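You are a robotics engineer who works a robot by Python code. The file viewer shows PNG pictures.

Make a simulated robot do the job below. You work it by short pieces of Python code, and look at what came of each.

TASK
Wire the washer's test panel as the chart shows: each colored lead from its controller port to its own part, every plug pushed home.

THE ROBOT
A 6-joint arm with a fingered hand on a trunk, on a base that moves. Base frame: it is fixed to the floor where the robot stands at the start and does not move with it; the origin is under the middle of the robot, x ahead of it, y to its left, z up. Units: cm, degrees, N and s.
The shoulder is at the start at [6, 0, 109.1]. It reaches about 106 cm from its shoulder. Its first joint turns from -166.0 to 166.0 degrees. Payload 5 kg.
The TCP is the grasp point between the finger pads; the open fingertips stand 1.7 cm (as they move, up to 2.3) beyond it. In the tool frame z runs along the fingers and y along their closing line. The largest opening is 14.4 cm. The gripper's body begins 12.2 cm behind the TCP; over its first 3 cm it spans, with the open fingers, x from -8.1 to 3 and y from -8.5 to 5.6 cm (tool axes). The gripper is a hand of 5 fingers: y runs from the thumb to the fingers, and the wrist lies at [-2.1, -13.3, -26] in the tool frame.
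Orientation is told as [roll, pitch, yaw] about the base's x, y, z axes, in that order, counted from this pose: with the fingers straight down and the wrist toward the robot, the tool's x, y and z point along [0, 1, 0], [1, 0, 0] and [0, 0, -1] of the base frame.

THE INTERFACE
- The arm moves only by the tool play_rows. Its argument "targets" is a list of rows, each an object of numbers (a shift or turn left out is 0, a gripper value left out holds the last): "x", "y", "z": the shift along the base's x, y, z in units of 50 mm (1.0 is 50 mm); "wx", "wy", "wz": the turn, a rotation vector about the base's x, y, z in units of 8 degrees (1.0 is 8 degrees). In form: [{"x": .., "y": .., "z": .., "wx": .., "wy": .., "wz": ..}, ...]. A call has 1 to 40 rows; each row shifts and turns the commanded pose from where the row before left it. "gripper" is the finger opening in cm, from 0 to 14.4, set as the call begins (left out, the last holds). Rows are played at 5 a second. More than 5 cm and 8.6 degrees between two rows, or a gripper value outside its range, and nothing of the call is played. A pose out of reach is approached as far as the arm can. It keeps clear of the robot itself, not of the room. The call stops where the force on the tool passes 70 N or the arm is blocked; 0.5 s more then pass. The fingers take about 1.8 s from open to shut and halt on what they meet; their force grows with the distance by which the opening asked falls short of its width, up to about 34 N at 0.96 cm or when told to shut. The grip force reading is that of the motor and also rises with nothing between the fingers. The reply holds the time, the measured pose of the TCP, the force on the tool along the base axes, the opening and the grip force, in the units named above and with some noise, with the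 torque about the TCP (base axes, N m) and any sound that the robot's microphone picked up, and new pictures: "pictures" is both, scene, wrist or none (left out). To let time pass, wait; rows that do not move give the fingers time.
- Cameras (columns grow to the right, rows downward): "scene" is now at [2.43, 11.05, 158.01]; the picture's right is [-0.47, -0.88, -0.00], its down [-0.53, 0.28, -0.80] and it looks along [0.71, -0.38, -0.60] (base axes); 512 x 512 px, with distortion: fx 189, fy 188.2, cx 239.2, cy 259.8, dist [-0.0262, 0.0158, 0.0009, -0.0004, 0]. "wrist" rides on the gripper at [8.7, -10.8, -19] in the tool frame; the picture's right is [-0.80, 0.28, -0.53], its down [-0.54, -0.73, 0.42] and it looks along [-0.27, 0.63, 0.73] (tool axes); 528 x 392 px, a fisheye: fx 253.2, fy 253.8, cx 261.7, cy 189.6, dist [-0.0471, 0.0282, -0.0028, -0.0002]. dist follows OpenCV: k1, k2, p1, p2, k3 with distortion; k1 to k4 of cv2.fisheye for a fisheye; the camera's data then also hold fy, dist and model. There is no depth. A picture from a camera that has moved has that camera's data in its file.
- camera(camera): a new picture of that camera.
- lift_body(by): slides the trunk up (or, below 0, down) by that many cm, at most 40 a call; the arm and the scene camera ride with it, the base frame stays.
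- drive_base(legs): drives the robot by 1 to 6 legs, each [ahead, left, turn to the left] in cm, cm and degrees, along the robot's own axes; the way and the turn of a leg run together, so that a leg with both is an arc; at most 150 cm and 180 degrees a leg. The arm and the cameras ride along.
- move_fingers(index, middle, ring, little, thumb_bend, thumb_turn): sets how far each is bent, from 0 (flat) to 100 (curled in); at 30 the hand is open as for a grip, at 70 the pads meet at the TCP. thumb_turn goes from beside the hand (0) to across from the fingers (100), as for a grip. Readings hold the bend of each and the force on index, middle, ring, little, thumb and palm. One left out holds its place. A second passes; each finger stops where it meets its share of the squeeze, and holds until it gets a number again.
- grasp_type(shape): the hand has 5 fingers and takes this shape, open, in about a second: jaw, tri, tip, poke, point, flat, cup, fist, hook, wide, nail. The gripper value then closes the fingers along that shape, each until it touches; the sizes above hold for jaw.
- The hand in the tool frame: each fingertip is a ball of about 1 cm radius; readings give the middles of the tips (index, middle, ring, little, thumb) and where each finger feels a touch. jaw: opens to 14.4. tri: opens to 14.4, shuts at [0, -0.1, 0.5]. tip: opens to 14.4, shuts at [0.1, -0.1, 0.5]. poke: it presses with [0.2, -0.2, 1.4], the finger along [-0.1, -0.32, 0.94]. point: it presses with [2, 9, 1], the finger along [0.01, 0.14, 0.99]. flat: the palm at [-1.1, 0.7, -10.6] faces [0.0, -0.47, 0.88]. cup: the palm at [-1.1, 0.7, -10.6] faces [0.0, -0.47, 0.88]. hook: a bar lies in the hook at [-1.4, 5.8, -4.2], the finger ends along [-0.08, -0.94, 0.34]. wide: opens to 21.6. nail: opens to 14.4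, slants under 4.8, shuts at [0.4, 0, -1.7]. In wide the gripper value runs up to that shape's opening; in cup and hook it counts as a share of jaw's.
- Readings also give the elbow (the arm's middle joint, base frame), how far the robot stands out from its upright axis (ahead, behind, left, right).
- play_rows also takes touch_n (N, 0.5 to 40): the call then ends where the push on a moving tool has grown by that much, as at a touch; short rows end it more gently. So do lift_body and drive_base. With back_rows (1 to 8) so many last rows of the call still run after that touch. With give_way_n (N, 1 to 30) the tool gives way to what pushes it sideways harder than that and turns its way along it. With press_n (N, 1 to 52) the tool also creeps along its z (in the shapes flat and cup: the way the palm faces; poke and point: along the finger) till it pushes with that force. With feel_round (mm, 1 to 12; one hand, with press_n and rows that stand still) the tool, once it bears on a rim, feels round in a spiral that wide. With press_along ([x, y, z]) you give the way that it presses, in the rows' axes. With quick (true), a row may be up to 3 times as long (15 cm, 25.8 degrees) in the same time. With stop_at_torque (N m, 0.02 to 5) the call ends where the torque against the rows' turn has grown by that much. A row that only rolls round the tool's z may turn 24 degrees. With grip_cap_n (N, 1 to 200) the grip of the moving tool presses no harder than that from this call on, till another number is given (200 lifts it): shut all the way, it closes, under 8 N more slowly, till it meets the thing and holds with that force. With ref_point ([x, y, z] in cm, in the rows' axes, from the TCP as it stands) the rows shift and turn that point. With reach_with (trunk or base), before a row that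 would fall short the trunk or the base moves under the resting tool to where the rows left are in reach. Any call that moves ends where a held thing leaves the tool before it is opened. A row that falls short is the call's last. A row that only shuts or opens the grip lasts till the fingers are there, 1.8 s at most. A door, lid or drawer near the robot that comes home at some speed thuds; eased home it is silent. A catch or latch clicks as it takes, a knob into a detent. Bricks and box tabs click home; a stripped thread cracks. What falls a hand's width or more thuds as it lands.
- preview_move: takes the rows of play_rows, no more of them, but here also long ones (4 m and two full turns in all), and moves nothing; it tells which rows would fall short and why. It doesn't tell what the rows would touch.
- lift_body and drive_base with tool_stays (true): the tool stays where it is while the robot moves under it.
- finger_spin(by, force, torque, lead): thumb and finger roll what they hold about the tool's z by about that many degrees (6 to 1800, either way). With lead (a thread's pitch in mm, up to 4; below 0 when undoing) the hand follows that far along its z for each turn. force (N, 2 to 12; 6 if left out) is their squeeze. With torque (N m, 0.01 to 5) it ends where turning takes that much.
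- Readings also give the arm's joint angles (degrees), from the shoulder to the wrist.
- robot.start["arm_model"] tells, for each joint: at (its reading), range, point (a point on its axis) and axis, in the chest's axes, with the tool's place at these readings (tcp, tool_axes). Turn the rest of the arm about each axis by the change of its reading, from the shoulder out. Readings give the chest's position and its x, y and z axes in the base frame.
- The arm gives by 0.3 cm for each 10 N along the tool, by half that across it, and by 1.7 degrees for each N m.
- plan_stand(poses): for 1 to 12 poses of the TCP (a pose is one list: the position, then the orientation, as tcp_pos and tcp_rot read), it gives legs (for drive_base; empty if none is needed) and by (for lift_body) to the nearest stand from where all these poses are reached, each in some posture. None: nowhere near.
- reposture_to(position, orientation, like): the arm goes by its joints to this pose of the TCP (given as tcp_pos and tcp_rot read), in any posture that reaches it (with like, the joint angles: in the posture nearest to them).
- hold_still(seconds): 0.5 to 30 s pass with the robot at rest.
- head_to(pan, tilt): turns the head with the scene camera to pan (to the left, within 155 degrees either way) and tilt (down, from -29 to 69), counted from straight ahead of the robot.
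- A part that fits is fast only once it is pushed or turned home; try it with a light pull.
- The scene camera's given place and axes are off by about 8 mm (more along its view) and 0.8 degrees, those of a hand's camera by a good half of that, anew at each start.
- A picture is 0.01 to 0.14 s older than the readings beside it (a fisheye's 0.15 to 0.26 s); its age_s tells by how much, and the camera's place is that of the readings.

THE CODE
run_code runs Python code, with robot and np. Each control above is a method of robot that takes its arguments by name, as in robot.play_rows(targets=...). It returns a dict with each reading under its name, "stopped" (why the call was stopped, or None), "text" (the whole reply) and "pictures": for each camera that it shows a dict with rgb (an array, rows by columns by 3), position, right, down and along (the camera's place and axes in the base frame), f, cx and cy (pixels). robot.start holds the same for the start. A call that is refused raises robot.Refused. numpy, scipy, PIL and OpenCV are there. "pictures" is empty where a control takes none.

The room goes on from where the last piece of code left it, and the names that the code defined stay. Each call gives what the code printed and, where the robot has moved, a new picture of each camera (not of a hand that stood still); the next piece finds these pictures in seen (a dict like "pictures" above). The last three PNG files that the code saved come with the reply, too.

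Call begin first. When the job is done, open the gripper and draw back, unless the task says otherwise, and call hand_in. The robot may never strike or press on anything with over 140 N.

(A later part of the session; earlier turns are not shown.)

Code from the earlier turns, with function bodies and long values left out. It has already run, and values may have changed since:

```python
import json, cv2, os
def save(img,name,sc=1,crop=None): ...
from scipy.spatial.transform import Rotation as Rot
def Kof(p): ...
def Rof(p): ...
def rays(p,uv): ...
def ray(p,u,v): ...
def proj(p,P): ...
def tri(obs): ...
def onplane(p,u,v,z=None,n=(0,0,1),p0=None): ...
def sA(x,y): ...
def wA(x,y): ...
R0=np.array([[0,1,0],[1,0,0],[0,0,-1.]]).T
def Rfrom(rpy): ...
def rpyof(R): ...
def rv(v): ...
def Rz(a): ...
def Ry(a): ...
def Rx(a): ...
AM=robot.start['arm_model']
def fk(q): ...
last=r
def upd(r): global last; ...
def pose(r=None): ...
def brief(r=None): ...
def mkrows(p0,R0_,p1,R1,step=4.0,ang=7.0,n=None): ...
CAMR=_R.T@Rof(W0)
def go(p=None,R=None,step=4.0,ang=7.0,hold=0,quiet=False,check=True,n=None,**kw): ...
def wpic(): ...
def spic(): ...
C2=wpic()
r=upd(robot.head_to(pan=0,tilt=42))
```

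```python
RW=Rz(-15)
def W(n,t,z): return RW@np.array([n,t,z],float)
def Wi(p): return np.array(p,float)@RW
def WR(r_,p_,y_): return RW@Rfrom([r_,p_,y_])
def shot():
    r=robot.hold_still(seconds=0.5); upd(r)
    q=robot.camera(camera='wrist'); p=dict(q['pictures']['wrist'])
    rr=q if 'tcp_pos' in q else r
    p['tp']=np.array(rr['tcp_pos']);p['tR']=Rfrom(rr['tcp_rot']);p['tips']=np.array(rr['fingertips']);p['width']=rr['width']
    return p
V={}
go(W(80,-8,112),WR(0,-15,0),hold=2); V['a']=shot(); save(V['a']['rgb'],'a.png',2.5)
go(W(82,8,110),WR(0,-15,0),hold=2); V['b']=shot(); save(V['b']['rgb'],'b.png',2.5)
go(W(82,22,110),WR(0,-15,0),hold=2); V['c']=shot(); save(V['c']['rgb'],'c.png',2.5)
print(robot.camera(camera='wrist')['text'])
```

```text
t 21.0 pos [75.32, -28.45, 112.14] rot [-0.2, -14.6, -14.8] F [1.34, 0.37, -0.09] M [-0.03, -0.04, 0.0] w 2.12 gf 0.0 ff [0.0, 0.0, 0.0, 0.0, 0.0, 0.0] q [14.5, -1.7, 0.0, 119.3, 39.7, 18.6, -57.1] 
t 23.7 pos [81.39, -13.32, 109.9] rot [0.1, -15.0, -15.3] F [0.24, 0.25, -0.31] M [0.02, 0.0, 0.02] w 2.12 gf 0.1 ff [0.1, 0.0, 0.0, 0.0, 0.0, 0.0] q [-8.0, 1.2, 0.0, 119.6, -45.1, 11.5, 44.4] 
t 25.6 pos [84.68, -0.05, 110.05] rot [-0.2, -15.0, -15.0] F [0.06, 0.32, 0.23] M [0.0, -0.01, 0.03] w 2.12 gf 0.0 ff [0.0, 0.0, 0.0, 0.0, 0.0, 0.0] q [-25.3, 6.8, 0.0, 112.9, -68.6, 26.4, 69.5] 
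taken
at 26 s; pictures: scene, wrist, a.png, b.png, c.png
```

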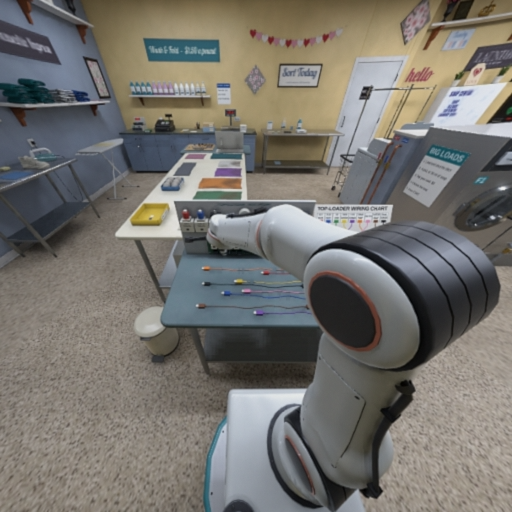

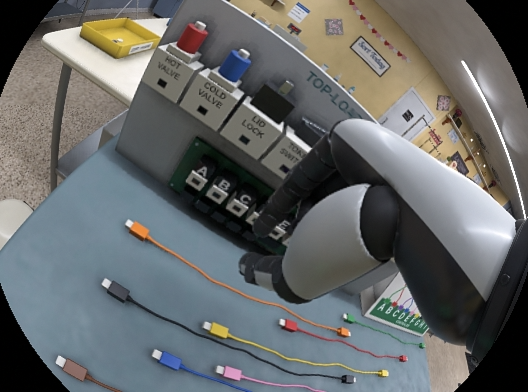

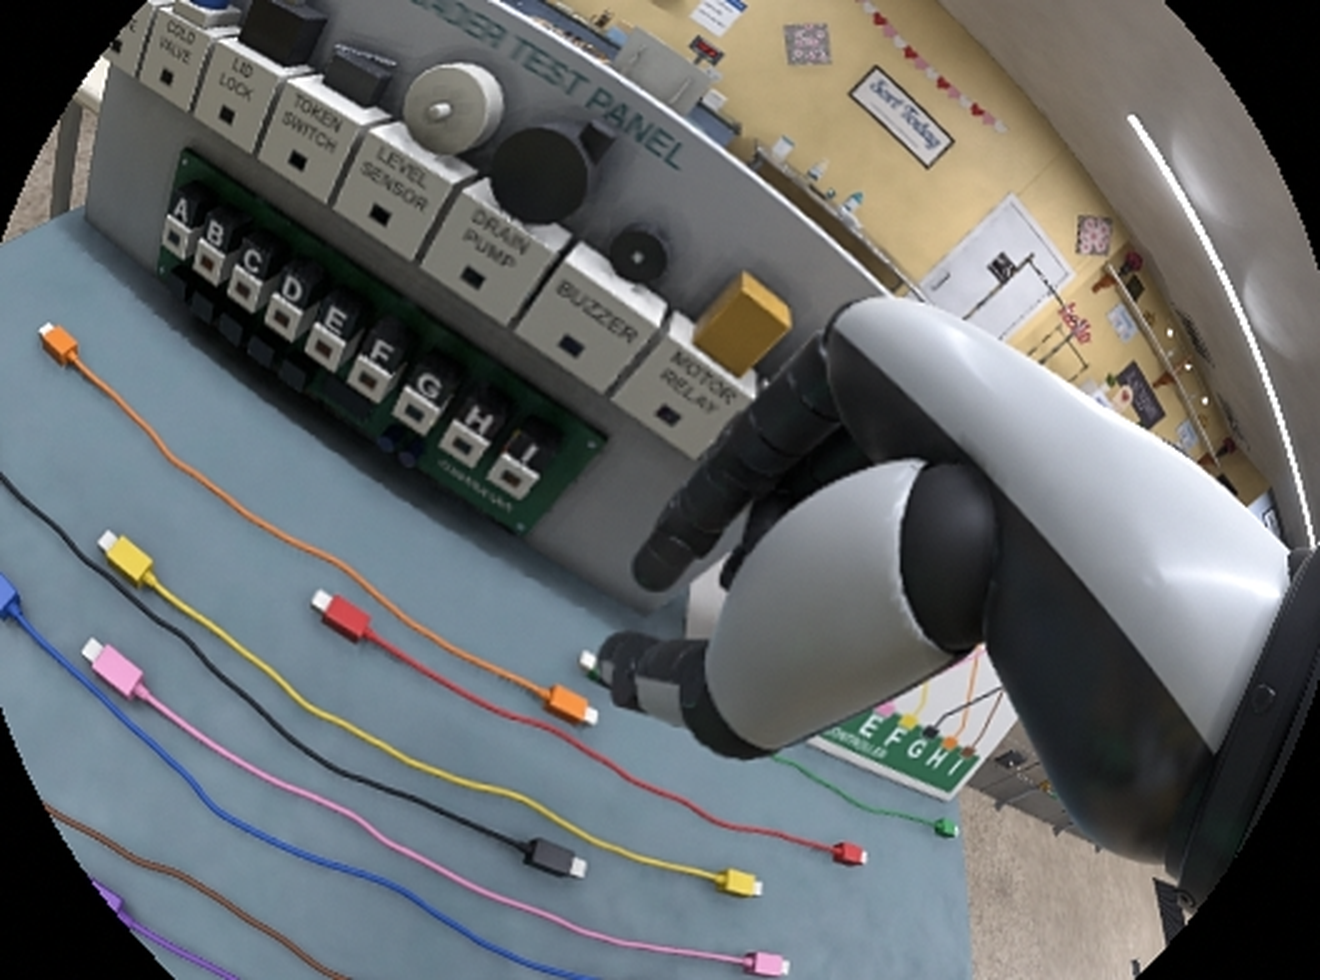

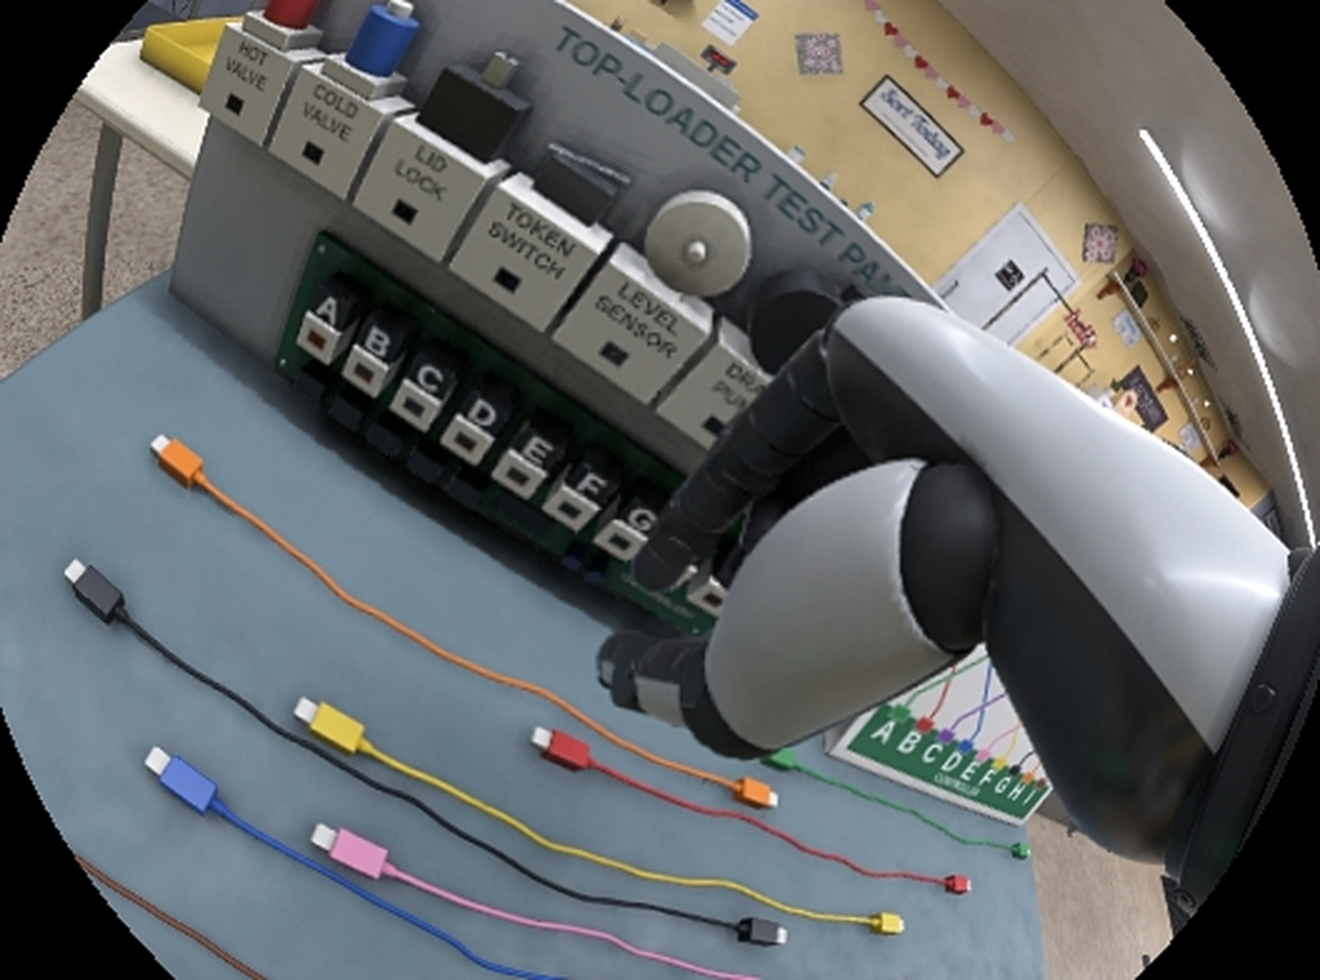

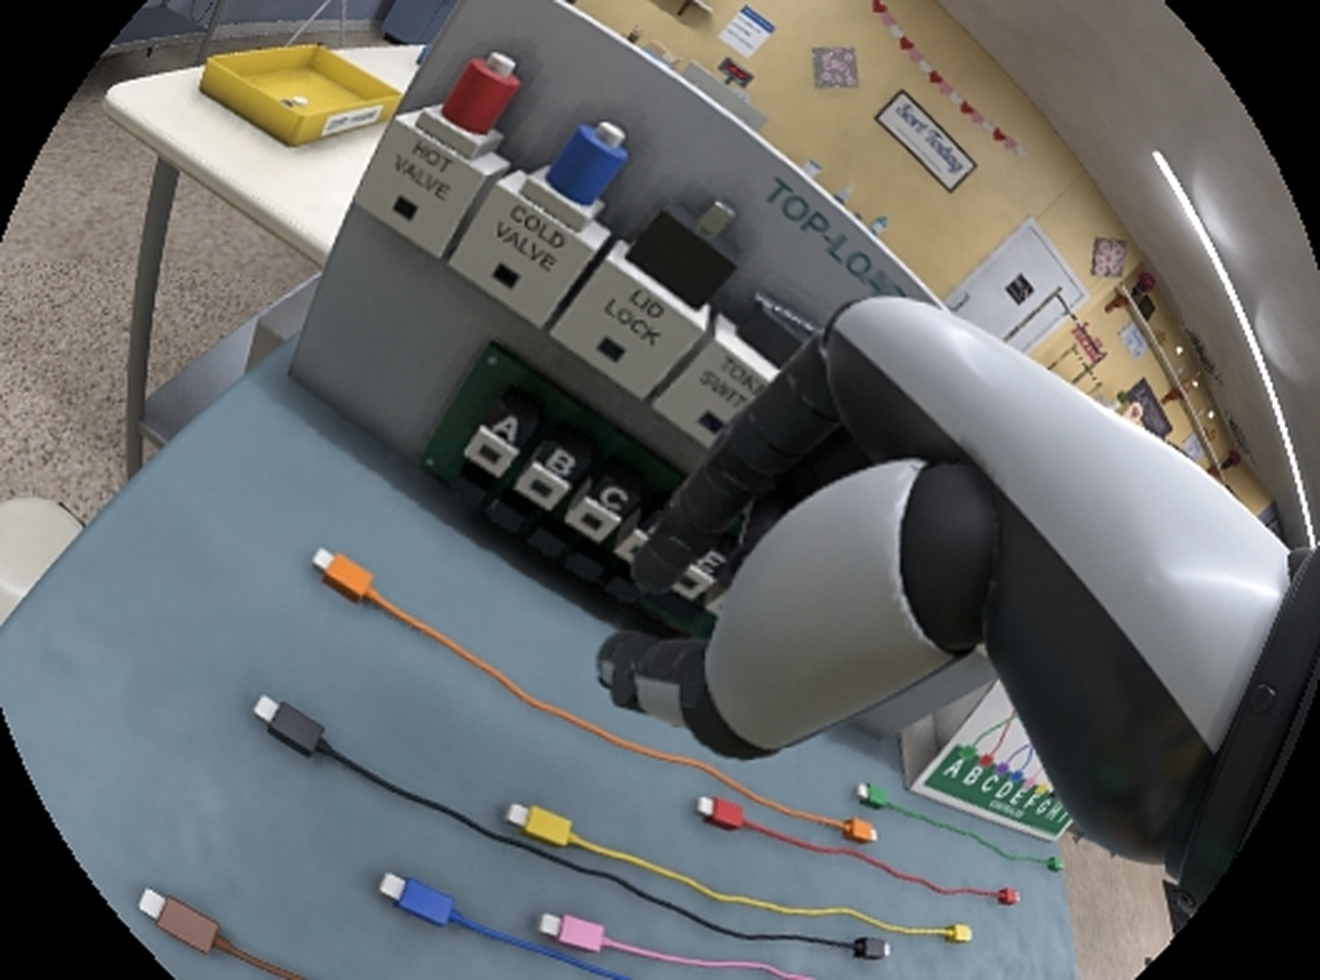

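```python
from scipy.optimize import least_squares
def chest(r=None):
    r=r or last; return np.array(r['chest position']),np.array(r['chest axes']).T
def fkb(q,ch=None):
    cp,cR=ch or chest(); R,p,pts=fk(q); return cR@R,cR@p+cp,pts@cR.T+cp
IDX=[0,1,3,4,5,6]
def ik(p,R,q0,ch=None):
    def f(x):
        q=np.zeros(7);q[IDX]=x;Rq,pq,_=fkb(q,ch)
        return np.r_[pq-p,30*Rot.from_matrix(Rq@R.T).as_rotvec()]
    o=least_squares(f,np.array(q0,float)[IDX]);q=np.zeros(7);q[IDX]=o.x
    return q,np.linalg.norm(o.fun)
print(fkb(last['joint angles'])[1],last['tcp_pos'])
go(W(75,5,118),WR(0,0,0),hold=2)
r=upd(robot.drive_base(legs=[[1.5,14,0]])); print(r['text'])
print(Wi(chest()[0]))
```

```text
[ 84.71  -0.02 109.95] [84.67, -0.07, 110.06]
t 27.7 pos [73.79, -14.51, 118.11] rot [0.2, -0.5, -15.0] F [-1.29, -1.16, 0.28] M [-0.02, 0.0, 0.0] w 2.12 gf 0.1 ff [0.0, 0.1, 0.0, 0.0, 0.0, 0.0] q [-3.8, -6.7, 0.0, 110.0, -15.6, 45.6, -5.5] 
time_s: 29.3
tcp_pos: [78.74, -1.32, 118.14]
tcp_rot: [0.0, -0.4, -15.0]
contact_force: [-0.1, 0.1, -0.4]
moment: [0.01, -0.01, 0.01]
width: 2.12
grasp_force: 0.2
shape: tip
bend: [64.0, 93.0, 95.0, 96.0, 64.0, 100.0]
finger forces: [0.1, 0.0, 0.0, 0.1, 0.1, 0.0]
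fingertips: [[0.04, 1.88, 0.49], [-1.17, -0.47, -6.6], [-3.49, -0.97, -7.78], [-5.13, -1.17, -8.68], [0.05, -2.1, 0.39]]
joint angles: [-3.9, -6.6, 0.0, 109.9, -16.0, 45.9, -5.4]
elbow: [24.82, 7.49, 149.7]
trunk travel left (down, up): [-54.9, 4.1]
robot x, y, heading: [18.9, 9.21, -14.7]
stands out: [66.1, 31.9, 31.9, 31.9]
chest position: [19.25, 9.22, 113.9]
chest axes: [[0.9675, -0.253, -0.0007], [0.253, 0.9675, -0.0006], [0.0008, 0.0004, 1.0]]
head pan, tilt: [0.0, 41.9]
[ 16.21  13.89 113.9 ]
at 29 s; pictures: scene, wrist
```

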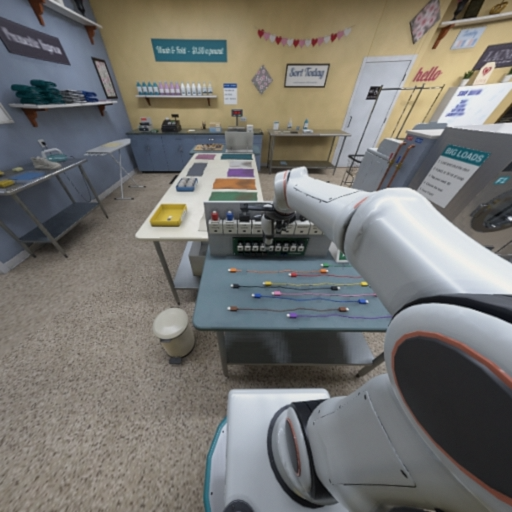

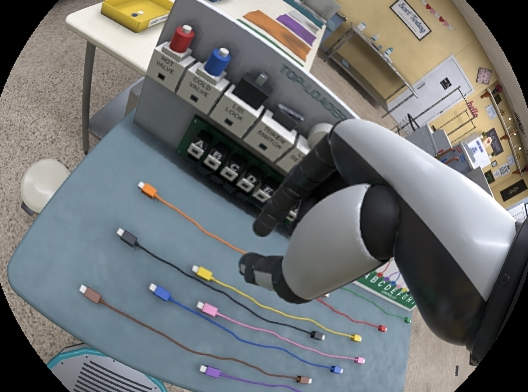

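```python
def G(psi,tilt,side=1): return RW@Rz(psi-90*side)@R0@Ry(tilt*side)
def trace(p0,Ra,q0,p1,Rb,n=20):
    w=Rot.from_matrix(Rb@Ra.T).as_rotvec();q=np.array(q0,float);qs=[];em=0
    for i in range(1,n+1):
        q,e=ik(p0+(p1-p0)*i/n,Rot.from_rotvec(w*i/n).as_matrix()@Ra,q);qs.append(q);em=max(em,e)
    return np.array(qs),em
p0,Ra=pose();q0=last['joint angles']
for side,tilt in((1,30),(-1,45)):
    for nm,P,psi in [('pickfar',(86,33,94),90*side),('picknear',(60,7,94),90*side),('pickR',(75,-30,94),90*side),('pick0',(70,15,94),0),('pick180',(65,15,94),170*side),('A',(94,29,100),0),('I',(94,-3,100),0),('U1',(94,41,111),0),('U9',(94,-15,111),0)]:
        qs,e=trace(p0,Ra,q0,W(*P),G(psi,tilt,side)); pts=fkb(qs[-1])[2]
        print(side,nm,qs[-1].round(0),round(e,2),'minq6',np.abs(qs[:,5]).min().round(),'wrist',Wi(pts[5]).round(),'elbow',Wi(pts[3]).round())
```

```text
1 pickfar [ -4.  28.   0. 110.  85.  24. -74.] 0.0 minq6 21.0 wrist [ 73.  18. 115.] elbow [ 42.  16. 143.]
1 picknear [  42.    7.    0.  142.   60.   54. -107.] 0.0 minq6 36.0 wrist [ 47.  -8. 115.] elbow [ 28.   9. 149.]
1 pickR [ 56.  58.   0.  57.  24.  86. -90.] 0.0 minq6 42.0 wrist [ 62. -45. 115.] elbow [ 40. -13. 129.]
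1 pick0 [-23.  11.   0. 136. -85.  58. 164.] 0.0 minq6 34.0 wrist [ 55.  28. 115.] elbow [ 32.  18. 148.]
1 pick180 [  15.   36.    0.   96.    4.   99. -131.] 0.0 minq6 46.0 wrist [ 77.  -1. 115.] elbow [ 45.   8. 140.]
1 A [-26.  41.   0.  79. -74.  77. 130.] 0.0 minq6 39.0 wrist [ 79.  42. 121.] elbow [ 45.  26. 138.]
1 I [  4.  31.   0.  95. -74.  47. 129.] 0.0 minq6 30.0 wrist [ 79.  10. 121.] elbow [ 44.  13. 142.]
1 U1 [-35.  47.   0.  52. -78. 103. 109.] 0.0 minq6 43.0 wrist [ 79.  54. 132.] elbow [ 46.  31. 135.]
1 U9 [ 16.  27.   0.  85. -59.  47. 101.] 0.0 minq6 32.0 wrist [ 79.  -2. 132.] elbow [ 41.   9. 144.]
-1 pickfar [-35.  44.   0.  84. -87.  72.  40.] 0.0 minq6 44.0 wrist [ 73.  50. 114.] elbow [ 45.  30. 137.]
-1 picknear [ -22.    2.    0.  152. -110.   57.   74.] 0.0 minq6 38.0 wrist [ 47.  24. 114.] elbow [ 27.  16. 149.]
-1 pickR [  35.   27.    0.  115. -162.   21.   99.] 0.0 minq6 9.0 wrist [ 62. -13. 114.] elbow [ 38.   3. 144.]
-1 pick0 [  22.   10.    0.  141.   74.   59. -219.] 0.0 minq6 22.0 wrist [ 53.   2. 114.] elbow [ 32.  10. 148.]
-1 pick180 [-16.  41.   0.  90. -72. 118.  52.] 0.0 minq6 48.0 wrist [ 79.  31. 114.] elbow [ 47.  21. 138.]
-1 A [  -1.   29.    0.  100.   73.   42. -181.] 0.0 minq6 19.0 wrist [ 77.  16. 120.] elbow [ 43.  15. 143.]
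-1 I [  29.   40.    0.   82.   45.   73. -191.] 0.0 minq6 30.0 wrist [ 77. -16. 120.] elbow [ 45.   1. 138.]
-1 U1 [ -14.   24.    0.   91.   55.   35. -149.] 0.0 minq6 21.0 wrist [ 77.  28. 131.] elbow [ 39.  18. 145.]
-1 U9 [  38.   46.    0.   55.   29.   94. -184.] 0.0 minq6 37.0 wrist [ 77. -28. 131.] elbow [ 45.  -3. 135.]
at 29 s; pictures: none, as the robot has not moved
```

```python
V={}
views=[((80,14,112),WR(0,-10,0)),((82,-2,108),WR(0,-15,0)),((82,-16,108),WR(0,-20,-10)),((82,-8,106),G(45,30)),((83,-10,108),G(0,45)),((83,4,106),G(0,45)),((83,18,106),G(0,45)),((83,32,108),G(0,45)),((83,28,104),G(35,30)),((80,28,106),G(75,25)),((78,20,108),WR(0,0,25))]
for i,(P,R) in enumerate(views):
    r=go(W(*P),R,hold=3,quiet=True)
    if r['stopped']: break
    V[i]=shot(); print(i,last['joint angles'],Wi(last['tcp_pos']))
def sheet(ims,name,cols=3,sc=1):
    ims=list(ims);h,w=ims[0].shape[:2]
    while len(ims)%cols: ims.append(np.zeros_like(ims[0]))
    save(np.vstack([np.hstack(ims[i:i+cols]) for i in range(0,len(ims),cols)]),name,sc)
sheet([V[i]['rgb'] for i in V],'a.png')
```

```text
0 [3.2, -4.0, 0.0, 119.5, 1.5, 20.5, -13.3] [ 79.97  14.12 112.04]
1 [24.9, 5.7, 0.0, 117.7, 64.9, 23.9, -91.5] [ 81.9   -2.03 107.76]
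2 [36.7, 12.1, 0.0, 111.6, 77.5, 25.0, -104.9] [ 81.99 -16.14 108.05]
3 [30.4, 10.3, 0.0, 115.3, 50.9, 19.0, -28.5] [ 82.    -7.98 106.02]
Traceback (most recent call last):
  File "code12", line 5, in <module>
    r=go(W(*P),R,hold=3,quiet=True)
  File "code5", line 10, in go
    if 'every row is in reach' not in t: raise RuntimeError(t)
                                         ^^^^^^^^^^^^^^^^^^^^^
RuntimeError: would fall short: row 3, 4, 5, 6, 7 (row 3: the arm can't take that pose from this posture; short by 0.2 cm and 3.0 degrees; another posture of the arm reaches the last pose; with reach_with the robot looks for a place from which the rows are in reach)
fingertips at the last pose, as now bent (base frame): [[77.6, -33.1, 107.7], [72.5, -29.3, 111.8], [70.2, -28.1, 111.1], [68.5, -27.5, 110.5], [78.5, -29.1, 107.7]]
at 39 s; pictures: scene, wrist
```

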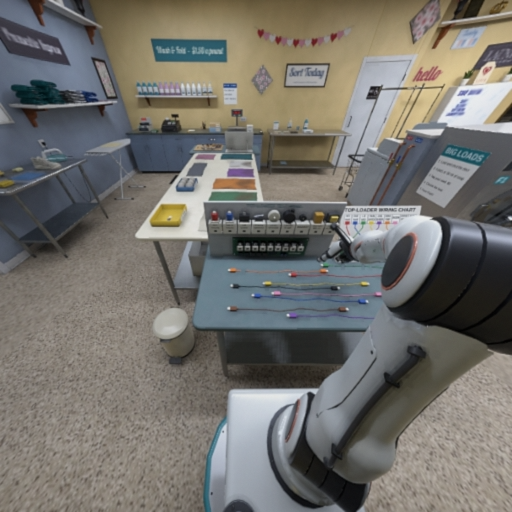

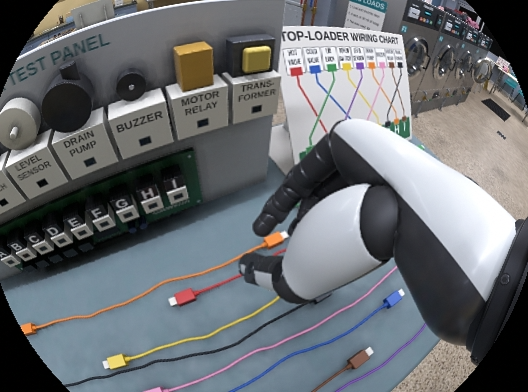

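```python
QR=np.array(AM['range'])
HAND=np.array([[0,2.5,1.5],[0,-2.5,1.5],[3.4,6,-8],[3.4,-6,-10],[-8.2,5,-7],[-8.2,5,-14],[-8.2,-5,-16],[-3,5,-3],[11.5,-11,-19],[9,-14,-19],[9,-9,-17],[11,-12,-23],[-2,-13.3,-26],[-8,-13,-26],[4,-13,-26],[-2,-19,-26]])
def clear(p,R):
    P=Wi(HAND@R.T+p); zt=(P[:,2]-93).min()
    m=(P[:,2]<128)&(P[:,1]<50)&(P[:,1]>-22)
    nn=(95.5-P[m,0]).min() if m.any() else 99
    m=(P[:,2]<121)&(P[:,1]<-18)&(P[:,1]>-66)
    nc=(92-P[m,0]).min() if m.any() else 99
    return zt,min(nn,nc)
def iks(p,R,q0,sgn=1):
    q0=np.array(q0,float);best=None
    az=-np.degrees(np.arctan2(*(Wi(p+R@np.array([-2.1,-13.3,-26]))-Wi(chest()[0])-[6,0,0])[[1,0]]))
    for q5,q7 in ((q0[4],q0[6]),(0,0),(-80,100),(80,-100)):
        q,e=ik(p,R,[az,25,0,100,q5,50*sgn,q7])
        if e>.05: continue
        q=(q+180)%360-180
        if q[5]*sgn<0: q[4]+=180;q[5]*=-1;q[6]+=180;q=(q+180)%360-180; q,e=ik(p,R,q)
        if e>.05 or (q<QR[:,0]-1e-6).any() or (q>QR[:,1]+1e-6).any(): continue
        return q
    return None
def rowsof(path):
    rows=[]
    for (pa,Ra),(pb,Rb) in zip(path[:-1],path[1:]): rows+=mkrows(pa,Ra,pb,Rb,4.9,8.4)
    return rows
def play(rows,check=True,quiet=False,**kw):
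    while rows:
        ch,rows=rows[:40],rows[40:]
        if check:
            t=robot.preview_move(targets=ch)['text']
            if 'every row is in reach' not in t: raise RuntimeError(t)
        r=upd(robot.play_rows(targets=ch,**kw))
        if r['stopped']: break
    if not quiet or r['stopped']: brief(r)
    return r
def plan(p,R,step=3.0,ang=6.0,sgn=1,verbose=False):
    p=np.array(p,float);p0,Ra=pose();q0,_=ik(p0,Ra,last['joint angles'])
    n=max(2,int(np.ceil(max(np.linalg.norm(p-p0)/step,np.degrees(Rot.from_matrix(R@Ra.T).magnitude())/ang))))
    q1=iks(p,R,q0,sgn)
    if q1 is None: raise RuntimeError('no ik')
    w=Rot.from_matrix(R@Ra.T).as_rotvec()
    def ok(path):
        q=q0;qs=[q0]
        for P,Q in path[1:]:
            q,e=ik(P,Q,q);qs.append(q)
            if e>.1: return False
        qs=np.array(qs)
        return np.abs(qs[-1]-q1).max()<2 and (qs[:,5]*sgn).min()>=min(12,abs(q0[5])-1,abs(q1[5])-1) and np.abs(np.diff(qs,axis=0)).max()<25 and (qs>=QR[:,0]-1e-6).all() and (qs<=QR[:,1]+1e-6).all()
    path=[(p0+(p-p0)*i/n,Rot.from_rotvec(w*i/n).as_matrix()@Ra) for i in range(n+1)];kind='lin'
    if not ok(path):
        n=max(n,int(np.abs(q1-q0).max()/9)+1)
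        J=[fkb(q0+(q1-q0)*i/n) for i in range(n+1)]
        path=[(p0+(p-p0)*i/n,J[i][0]) for i in range(n+1)];kind='hyb'
        if not ok(path): path=[(J[i][1],J[i][0]) for i in range(n+1)];kind='joint'
    c=np.array([clear(*x) for x in path])
    if verbose or kind=='joint': print(kind,n,'clear',c.min(0),'q1',q1.round())
    return path,c
def goj(p,R,step=3.0,ang=6.0,hold=2,minc=(2,2),sgn=1,**kw):
    path,c=plan(p,R,step,ang,sgn)
    lim=np.minimum(np.array(minc),np.minimum(c[0],c[-1])-.3)
    if (c.min(0)<lim).any() or (c[-1]<[-1.2,-1]).any(): raise RuntimeError('clearance %s %s'%(c.min(0),c[-1]))
    return play(rowsof(path)+[{}]*hold,**kw)
for i,(P,R) in list(enumerate(views))[4:]:
    r=goj(W(*P),R,hold=3,quiet=True)
    if r['stopped']: break
    V[i]=shot(); print(i,last['joint angles'],Wi(last['tcp_pos']))
def sheet(ims,name,cols=3,sc=1):
    ims=list(ims);h,w=ims[0].shape[:2]
    while len(ims)%cols: ims.append(np.zeros_like(ims[0]))
    save(np.vstack([np.hstack(ims[i:i+cols]) for i in range(0,len(ims),cols)]),name,sc)
sheet([V[i]['rgb'] for i in V],'a.png')
```

```text
4 [14.6, 7.4, 0.0, 123.0, -100.6, 30.6, 164.0] [ 83.08  -9.9  108.05]
5 [-4.6, 7.9, 0.0, 126.1, -97.8, 47.3, 166.2] [ 82.91   3.93 105.86]
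6 [-22.8, 12.5, 0.0, 119.5, -90.7, 63.3, 162.2] [ 83.16  18.13 106.11]
7 [-37.1, 19.9, 0.0, 105.9, -85.6, 78.4, 155.1] [ 82.9   31.91 107.93]
8 [-21.7, 9.4, 0.0, 119.3, -76.9, 37.8, 131.3] [ 83.16  28.04 104.15]
9 [-6.5, 3.4, 0.0, 121.6, 20.4, 14.9, 4.7] [ 80.07  27.92 105.94]
10 [2.3, 3.4, 0.0, 113.3, 20.0, 38.3, -57.6] [ 77.77  19.95 107.95]
at 61 s; pictures: scene, wrist, a.png
```

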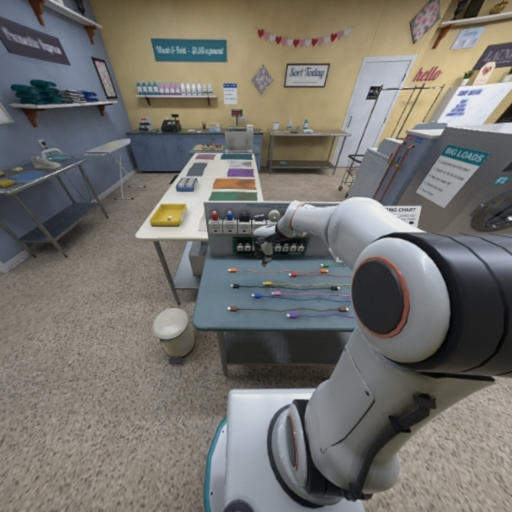

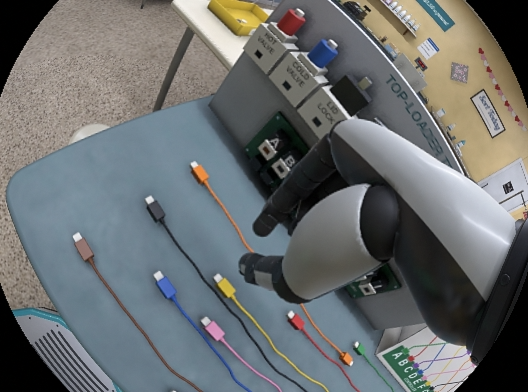

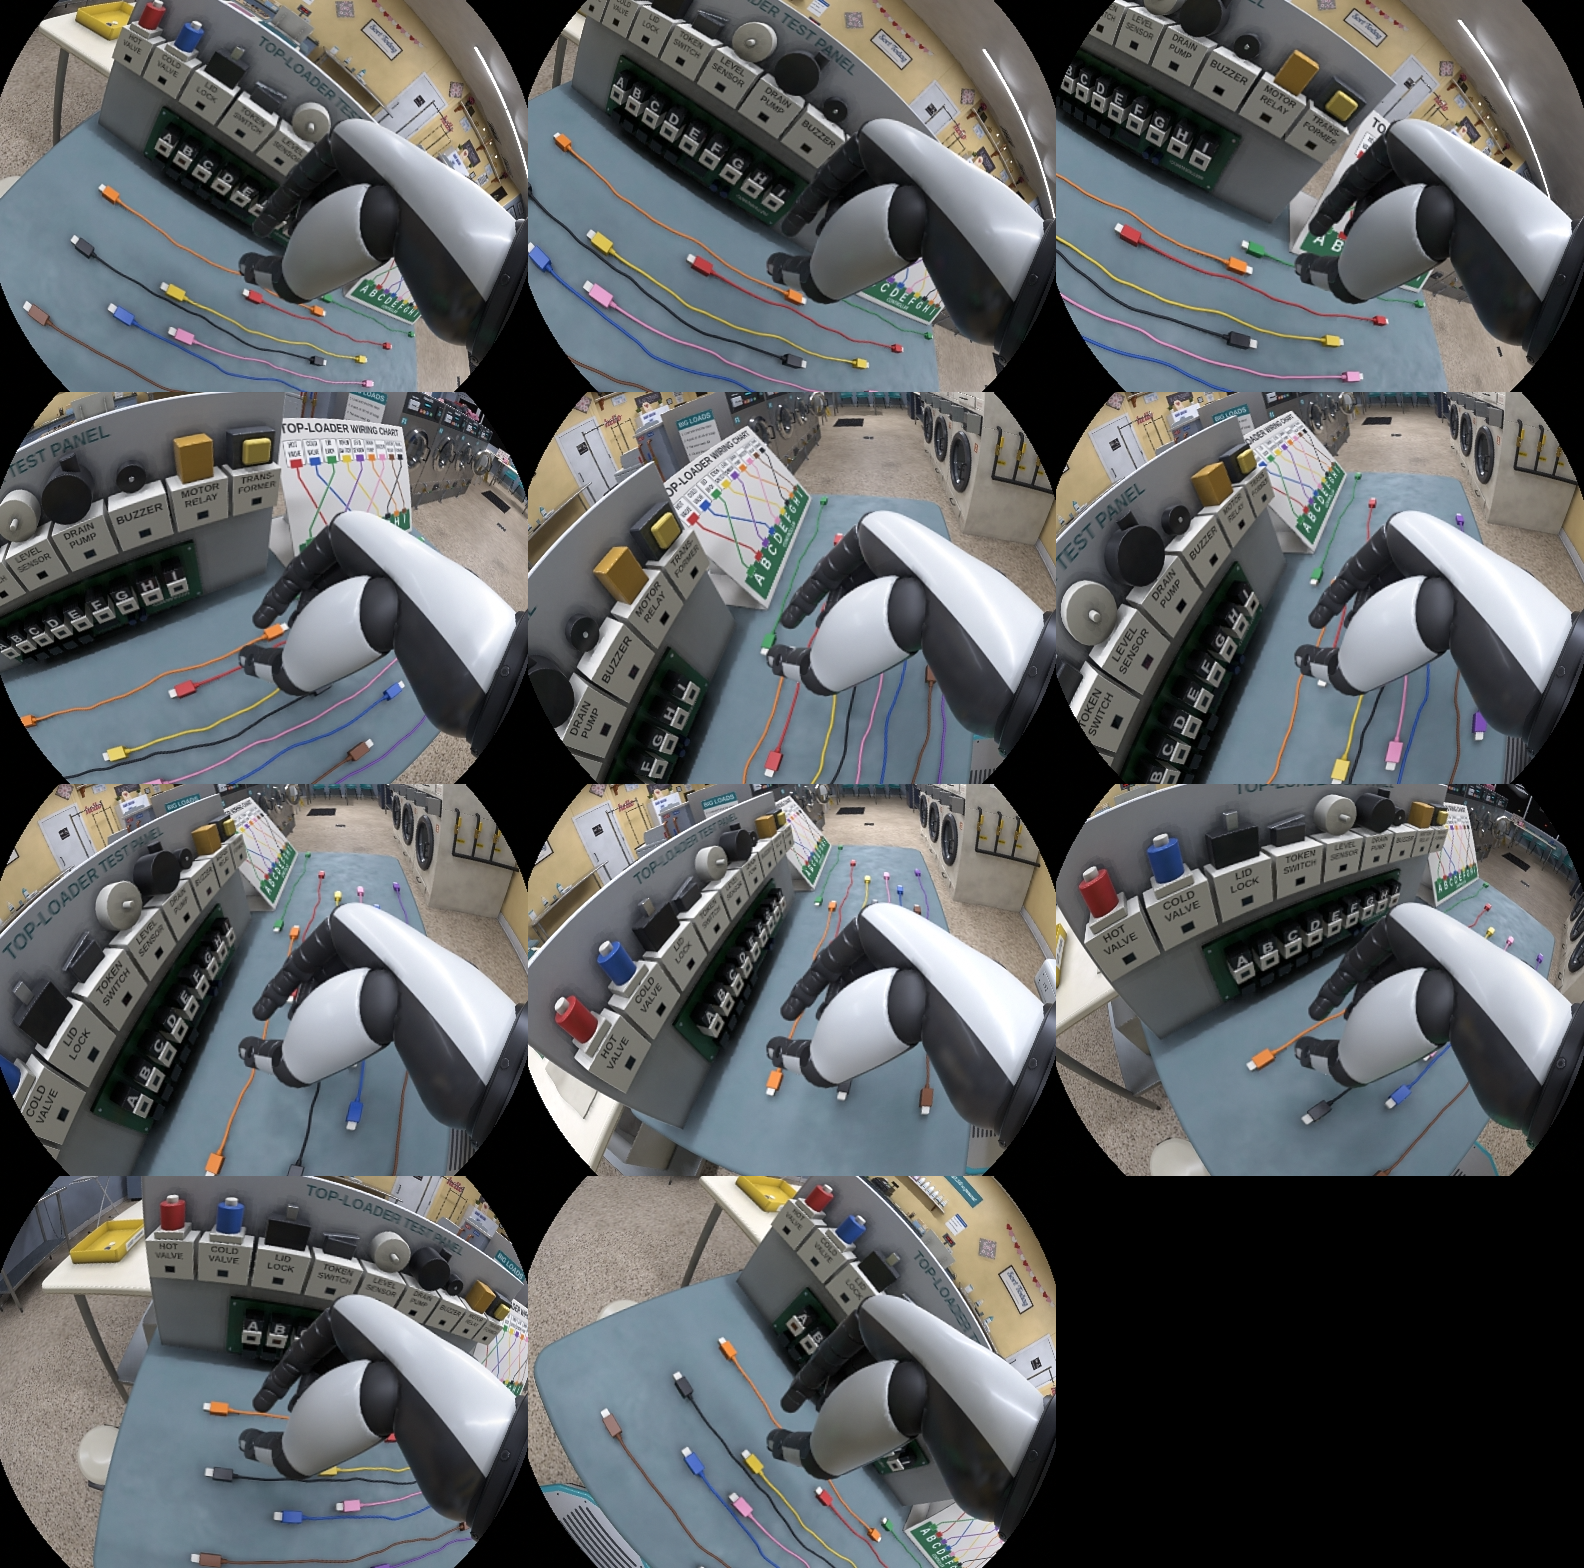

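```python
st=np.stack([V[i]['rgb'].astype(float) for i in V])
mask=np.full((392,528),255,np.uint8)
cv2.fillPoly(mask,[np.array([(232,262),(250,225),(285,170),(330,112),(365,112),(528,205),(528,392),(465,360),(425,345),(390,275),(310,312),(240,290)])],0)
yy,xx=np.mgrid[:392,:528]; mask[np.hypot(xx-261.7,yy-189.6)>262]=0
sift=cv2.SIFT_create(contrastThreshold=0.02)
FE={}
for i in V:
    g=cv2.cvtColor(V[i]['rgb'],cv2.COLOR_RGB2GRAY); g=cv2.resize(g,None,fx=2,fy=2,interpolation=cv2.INTER_CUBIC)
    k,d=sift.detectAndCompute(g,cv2.resize(mask,None,fx=2,fy=2,interpolation=cv2.INTER_NEAREST))
    FE[i]=((np.array([x.pt for x in k])-0.25+.5)/2-.5,d)
def camdirs(p,uv):
    n=cv2.fisheye.undistortPoints(np.array(uv,float).reshape(-1,1,2),Kof(p),np.array(p['dist'],float)).reshape(-1,2)
    d=np.c_[n,np.ones(len(n))];return d/np.linalg.norm(d,axis=1,keepdims=True)
M=[];bf=cv2.BFMatcher()
for i in V:
    for j in V:
        if j<=i: continue
        m=[a for a,b in bf.knnMatch(FE[i][1],FE[j][1],k=2) if a.distance<.75*b.distance]
        if not m: continue
        ua=FE[i][0][[a.queryIdx for a in m]];ub=FE[j][0][[a.trainIdx for a in m]]
        da,db=rays(V[i],ua),rays(V[j],ub);b=V[j]['position']-V[i]['position'];b/=np.linalg.norm(b)
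        e=np.einsum('ij,ij->i',np.cross(b,da),db)/np.sqrt((np.cross(b,da)**2).sum(1)+(np.cross(b,db)**2).sum(1))*253
        k=np.abs(e)<4
        if k.sum()>5: M.append((i,j,camdirs(V[i],ua[k]),camdirs(V[j],ub[k])))
print(sum(len(m[2]) for m in M),[(m[0],m[1],len(m[2])) for m in M])
def cpose(p,x):
    R=Rof(p); return p['position']+R@x[:3],R@rv(x[3:6])
def res(x):
    C={i:cpose(V[i],x) for i in V};o=[]
    for i,j,a,b_ in M:
        da,db=a@C[i][1].T,b_@C[j][1].T;b=C[j][0]-C[i][0];b/=np.linalg.norm(b)
        o.append(np.einsum('ij,ij->i',np.cross(b,da),db)/np.sqrt((np.cross(b,da)**2).sum(1)+(np.cross(b,db)**2).sum(1))*253)
    return np.concatenate(o)
o=least_squares(res,np.zeros(6),loss='cauchy',f_scale=.3);print(o.x,np.median(np.abs(res(np.zeros(6)))),np.median(np.abs(o.fun)))
print(np.sqrt(np.diag(np.linalg.inv(o.jac.T@o.jac)))*.3)
for i in V: print(V[i]['tR'].T@(V[i]['position']-V[i]['tp']), np.degrees(Rot.from_matrix(CAMR.T@V[i]['tR'].T@Rof(V[i])).as_rotvec()))
```

```text
10303 [(0, 1, 272), (0, 2, 174), (0, 3, 32), (0, 4, 78), (0, 5, 121), (0, 6, 151), (0, 7, 98), (0, 8, 215), (0, 9, 485), (0, 10, 517), (1, 2, 376), (1, 3, 152), (1, 4, 108), (1, 5, 144), (1, 6, 89), (1, 7, 32), (1, 8, 19), (1, 9, 40), (1, 10, 172), (2, 3, 220), (2, 4, 160), (2, 5, 55), (2, 6, 29), (2, 7, 29), (2, 8, 10), (2, 9, 14), (2, 10, 54), (3, 4, 426), (3, 5, 214), (3, 6, 106), (3, 7, 29), (3, 8, 84), (3, 9, 30), (3, 10, 19), (4, 5, 513), (4, 6, 314), (4, 7, 282), (4, 8, 33), (4, 9, 28), (4, 10, 43), (5, 6, 705), (5, 7, 360), (5, 8, 122), (5, 9, 98), (5, 10, 82), (6, 7, 611), (6, 8, 328), (6, 9, 238), (6, 10, 83), (7, 8, 275), (7, 9, 80), (7, 10, 41), (8, 9, 345), (8, 10, 101), (9, 10, 867)]
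[ 0.    0.07  0.46 -0.45  0.18  0.21] 0.6056297676162689 0.2586131263047333
[0.01 0.01 0.01 0.01 0.01 0.01]
[  8.76 -10.88 -18.89] [-0.04 -0.09  0.02]
[  8.73 -10.81 -19.04] [-0.02 -0.03 -0.01]
[  8.85 -11.02 -18.96] [ 0.08 -0.13 -0.03]
[  8.59 -10.87 -18.87] [ 0.03 -0.18 -0.21]
[  8.63 -10.72 -18.92] [-0.07 -0.01  0.08]
[  8.82 -10.93 -18.85] [-0.    0.06 -0.08]
[  8.65 -10.79 -18.88] [-0.13 -0.03 -0.04]
[  8.79 -10.88 -18.95] [-0.01 -0.1   0.02]
[  8.66 -10.86 -18.99] [-0.08 -0.14 -0.09]
[  8.63 -10.87 -18.99] [-0.08 -0.12  0.09]
[  8.8  -10.83 -18.94] [ 0.04 -0.08 -0.02]
at 61 s; pictures: none, as the robot has not moved
```

```python
keys=list(V)
def allc(x):
    C={}
    for k,i in enumerate(keys):
        p,R=cpose(V[i],x[:6]);y=x[6+6*k:12+6*k];C[i]=(p+y[:3],rv(y[3:])@R)
    return C
def res2(x):
    C=allc(x);o=[]
    for i,j,a,b_ in M:
        da,db=a@C[i][1].T,b_@C[j][1].T;b=C[j][0]-C[i][0];b/=np.linalg.norm(b)
        e=np.einsum('ij,ij->i',np.cross(b,da),db)/np.sqrt((np.cross(b,da)**2).sum(1)+(np.cross(b,db)**2).sum(1))*253/.25
        o.append(np.sign(e)*np.sqrt(np.log1p(e**2))*.6)
    return np.r_[np.concatenate(o),(x[6:].reshape(-1,6)/[.05,.05,.05,.08,.08,.08]).ravel()]
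o2=least_squares(res2,np.r_[o.x,np.zeros(6*len(keys))],max_nfev=30)
print(o2.x[:6],np.sqrt(np.diag(np.linalg.inv(o2.jac.T@o2.jac)))[:6]);print(o2.x[6:].reshape(-1,6))
e=o2.fun[:-6*len(keys)];print(np.median(np.sqrt(np.expm1((e/.6)**2)))*.25)
HE=o2.x[:6].copy()
def withpose(p,pos,R):
    q=dict(p);q['position']=pos;q['right'],q['down'],q['along']=R.T;return q
C=allc(o2.x);VC={i:withpose(V[i],*C[i]) for i in V}
def rect(p,o,u,v,w,h,ppc,interp=cv2.INTER_CUBIC):
    # o: top-left point (base), u,v unit axes, w,h cm
    a=(np.arange(int(w*ppc))+.5)/ppc;b=(np.arange(int(h*ppc))+.5)/ppc
    P=o+a[None,:,None]*u+b[:,None,None]*v
    uv=proj(p,P).astype(np.float32)
    return cv2.remap(p['rgb'],uv[...,0],uv[...,1],interp)
sheet([rect(VC[i],W(96.3,46,117),W(0,-1,0),W(0,0,-1),66,22,12) for i in (0,1,2,3,5,6,8,9)],'a.png',2)
```

```text
[-0.04  0.07  0.59 -0.44  0.19  0.14] [0.03 0.05 0.1  0.04 0.04 0.06]
[[-0.   -0.05 -0.02  0.03 -0.01  0.06]
 [-0.07  0.07 -0.12  0.01  0.02  0.03]
 [-0.04 -0.03  0.05 -0.05  0.   -0.03]
 [ 0.05 -0.02  0.04  0.   -0.01 -0.1 ]
 [ 0.03  0.03  0.02 -0.02  0.06  0.08]
 [-0.05 -0.01  0.01  0.05 -0.06  0.01]
 [-0.   -0.03  0.11 -0.   -0.02 -0.06]
 [-0.03  0.03 -0.01  0.02  0.04 -0.06]
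 [-0.02  0.02  0.01  0.01 -0.03  0.01]
 [ 0.03  0.04 -0.06 -0.04 -0.01  0.06]
 [ 0.11 -0.05 -0.03  0.02  0.03 -0.01]]
0.12836462656411649
at 61 s; pictures: a.png
```

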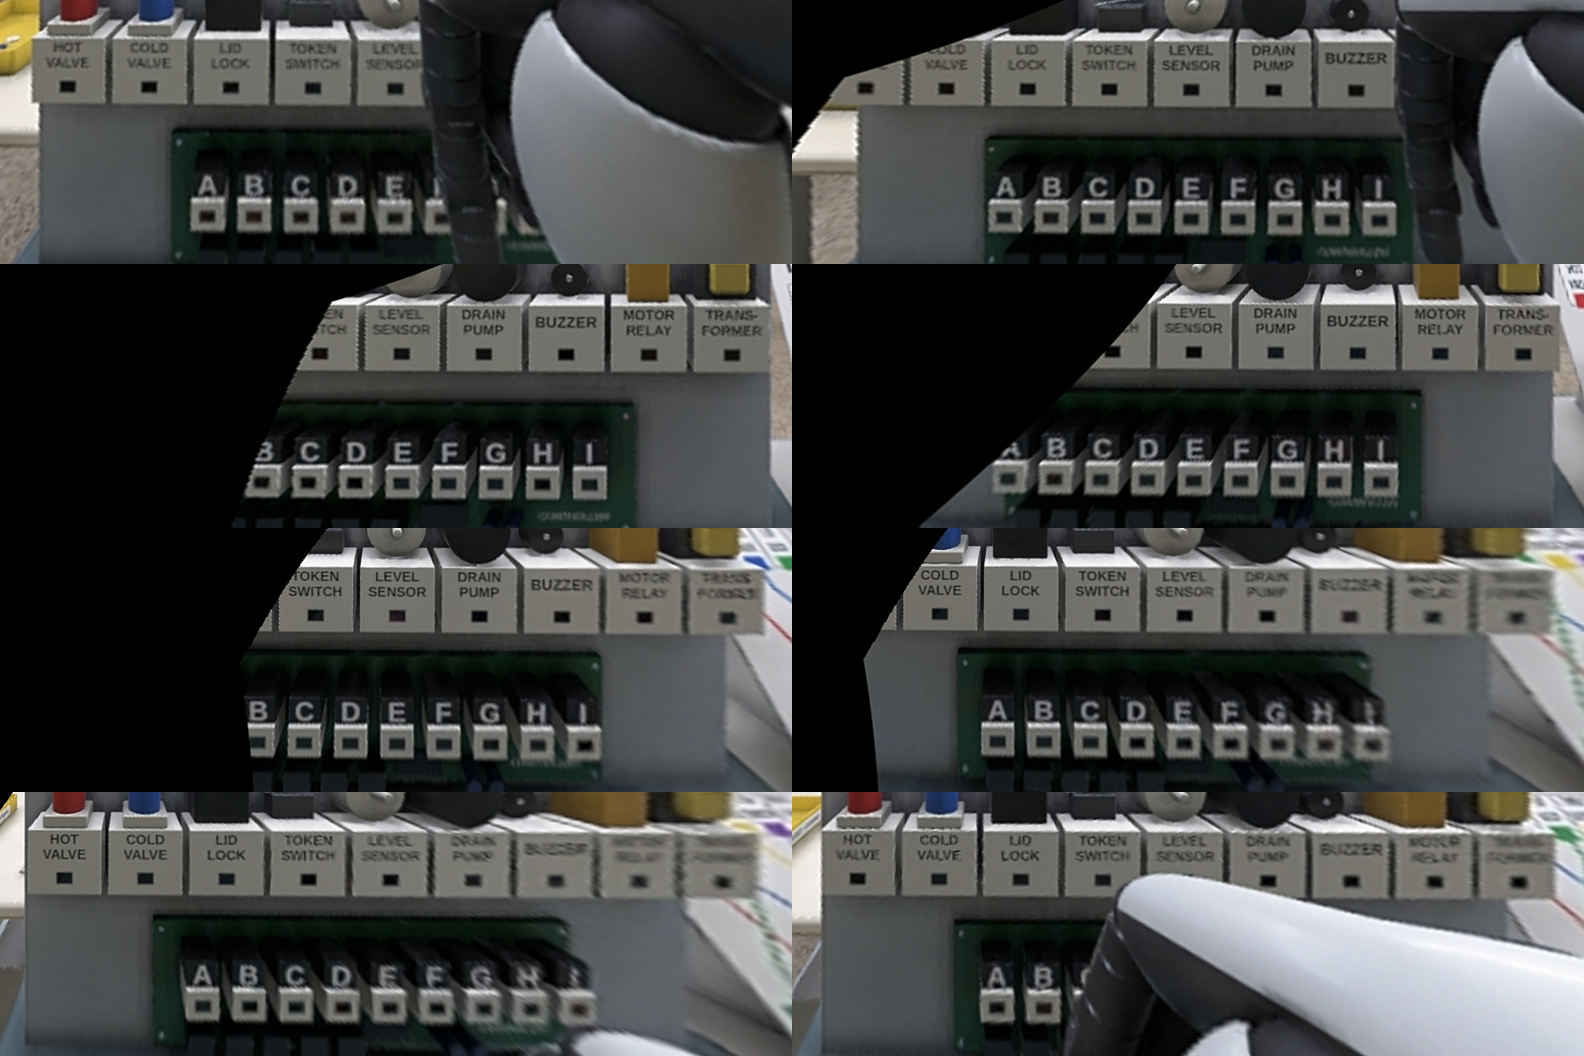

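```python
from scipy import ndimage as ndi
EN,ET,EZ=W(1,0,0),W(0,1,0),W(0,0,1)
def visible(p,P):
    u,v=proj(p,P); 
    if not(6<u<521 and 6<v<385): return False
    return mask[int(v)-5:int(v)+6,int(u)-5:int(u)+6].min()>0
def hole(p,P,ppc=30,w=3.6,h=3):
    o=P+ET*w/2+EZ*h/2
    im=rect(p,o,-ET,-EZ,w,h,ppc,cv2.INTER_LINEAR).astype(float).mean(2)
    # template: dark 1.3x.9 within bright 2.3x1.9
    T=np.ones((int(1.9*ppc)|1,int(2.3*ppc)|1),np.float32);cy,cx=T.shape[0]//2,T.shape[1]//2
    T[cy-int(.45*ppc):cy+int(.45*ppc)+1,cx-int(.65*ppc):cx+int(.65*ppc)+1]=0
    T=ndi.gaussian_filter(T,2)
    sc=cv2.matchTemplate(im.astype(np.float32),T,cv2.TM_CCOEFF_NORMED)
    y,x=np.unravel_index(sc.argmax(),sc.shape)
    return o-ET*(x+cx+.5)/ppc-EZ*(y+cy+.5)/ppc,sc.max()
SOCK={}
for k in range(9): SOCK['U%d'%(k+1)]=W(95.7,40.5-k*6.9,109.7)
for k in range(9): SOCK['ABCDEFGHI'[k]]=W(95.7,28.8-k*3.95,99.2)
for it in range(3):
    for k in SOCK:
        obs=[]
        for i,p in VC.items():
            if not visible(p,SOCK[k]) or np.linalg.norm(p['position']-SOCK[k])>50: continue
            P,sc=hole(p,SOCK[k])
            if sc>.6: obs.append((p,*proj(p,P)))
        if len(obs)<2: print(k,'few');continue
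        X,e=tri(obs)
        while max(e)>1.0 and len(obs)>3: obs.pop(int(np.argmax(e)));X,e=tri(obs)
        SOCK[k]=X
        if it==2: print(k,Wi(X),np.round(e,1))
```

```text
U1 [ 97.2   40.87 109.21] [0.1 0.1 0.2 0.1 0.1]
U2 [ 97.07  33.84 109.24] [0.1 0.2 0.2 0.2 0.4 0.1 0.1]
U3 [ 97.01  26.84 109.25] [0.1 0.1 0.3 0.1 0.2 0.2]
U4 [ 96.92  19.85 109.26] [0.2 0.2 0.2 0.1 0.2 0.2]
U5 [ 96.87  12.85 109.26] [0.2 0.1 0.1 0.2 0.2 0.2 0.2 0.1]
U6 [ 96.8    5.86 109.25] [0.2 0.1 0.1 0.2 0.2 0.2 0.2 0.1]
U7 [ 96.74  -1.14 109.25] [0.2 0.1 0.1 0.2 0.1 0.1 0.2 0.1]
U8 [ 96.67  -8.13 109.25] [0.2 0.1 0.2 0.1 0.1]
U9 [ 96.61 -15.13 109.25] [0.1 0.1 0.2 0.1]
A [97.04 28.87 98.24] [0.1 0.1 0.1 0.1 0.1 0.1 0.1]
B [96.98 24.87 98.28] [0.1 0.1 0.2 0.1 0.3 0.2 0.1]
C [96.96 20.87 98.25] [0.1 0.1 0.1 0.2 0.2 0.2 0.2]
D [96.91 16.87 98.26] [0.1 0.1 0.1 0.1 0.2 0.1 0.2 0.1]
E [96.87 12.87 98.26] [0.1 0.1 0.1 0.1 0.1 0.2 0.2 0.1]
F [96.85  8.88 98.26] [0.1 0.1 0.1 0.1 0.2 0.2 0.2 0.1]
G [96.8   4.87 98.26] [0.1 0.2 0.1 0.1 0.2 0.2]
H [96.76  0.88 98.27] [0.1 0.1 0.1 0.1 0.2 0.1]
I [96.72 -3.11 98.28] [0.1 0.1 0.1 0.2 0.2 0.2]
at 61 s; pictures: none, as the robot has not moved
```

```python
RW=Rz(-15.585);EN,ET,EZ=W(1,0,0),W(0,1,0),W(0,0,1)
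S=np.array([Wi(SOCK[k]) for k in SOCK]);print(S.T)
NF=S[:,0].mean();TC=S[:,1].mean()
SK={}
for k in range(9): SK['U%d'%(k+1)]=np.array([NF,TC+28-7*k,109.25]);SK['ABCDEFGHI'[k]]=np.array([NF,TC+16-4*k,98.26])
print(NF,TC)
def zoom(p,P,half=4,px=400,up=EZ):
    # virtual pinhole looking at P, +-half cm at that distance
    d=P-p['position'];d/=np.linalg.norm(d);u=np.cross(d,up);u/=np.linalg.norm(u);v=np.cross(d,u)
    return rect(p,P-u*half-v*half,u,v,2*half,2*half,px/2/half)
X,e=tri([(VC[10],727-528,1349-1176),(VC[8],1261-1056,1058-784),(VC[0],110,195)]);print(Wi(X),e)
sheet([zoom(VC[i],X) for i in (0,1,7,8,9,10)]+[zoom(VC[i],SOCK[k],3) for i,k in ((8,'A'),(3,'H'),(3,'U8'))],'a.png',3)
```

```text
[[ 96.78  96.72  96.73  96.71  96.73  96.73  96.75  96.75  96.76  96.74  96.72  96.74  96.74  96.74  96.75  96.74  96.74  96.74]
 [ 41.86  34.83  27.83  20.84  13.84   6.85  -0.15  -7.14 -14.15  29.85  25.85  21.86  17.86  13.86   9.87   5.86   1.87  -2.12]
 [109.21 109.24 109.25 109.26 109.26 109.25 109.25 109.25 109.25  98.24  98.28  98.25  98.26  98.26  98.26  98.26  98.27  98.28]]
96.73993998821953 13.853766505990583
[88.35 33.63 90.12] [0.7161422969066533, 0.8224824581752732, 0.9009073119866238]
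at 61 s; pictures: a.png
```

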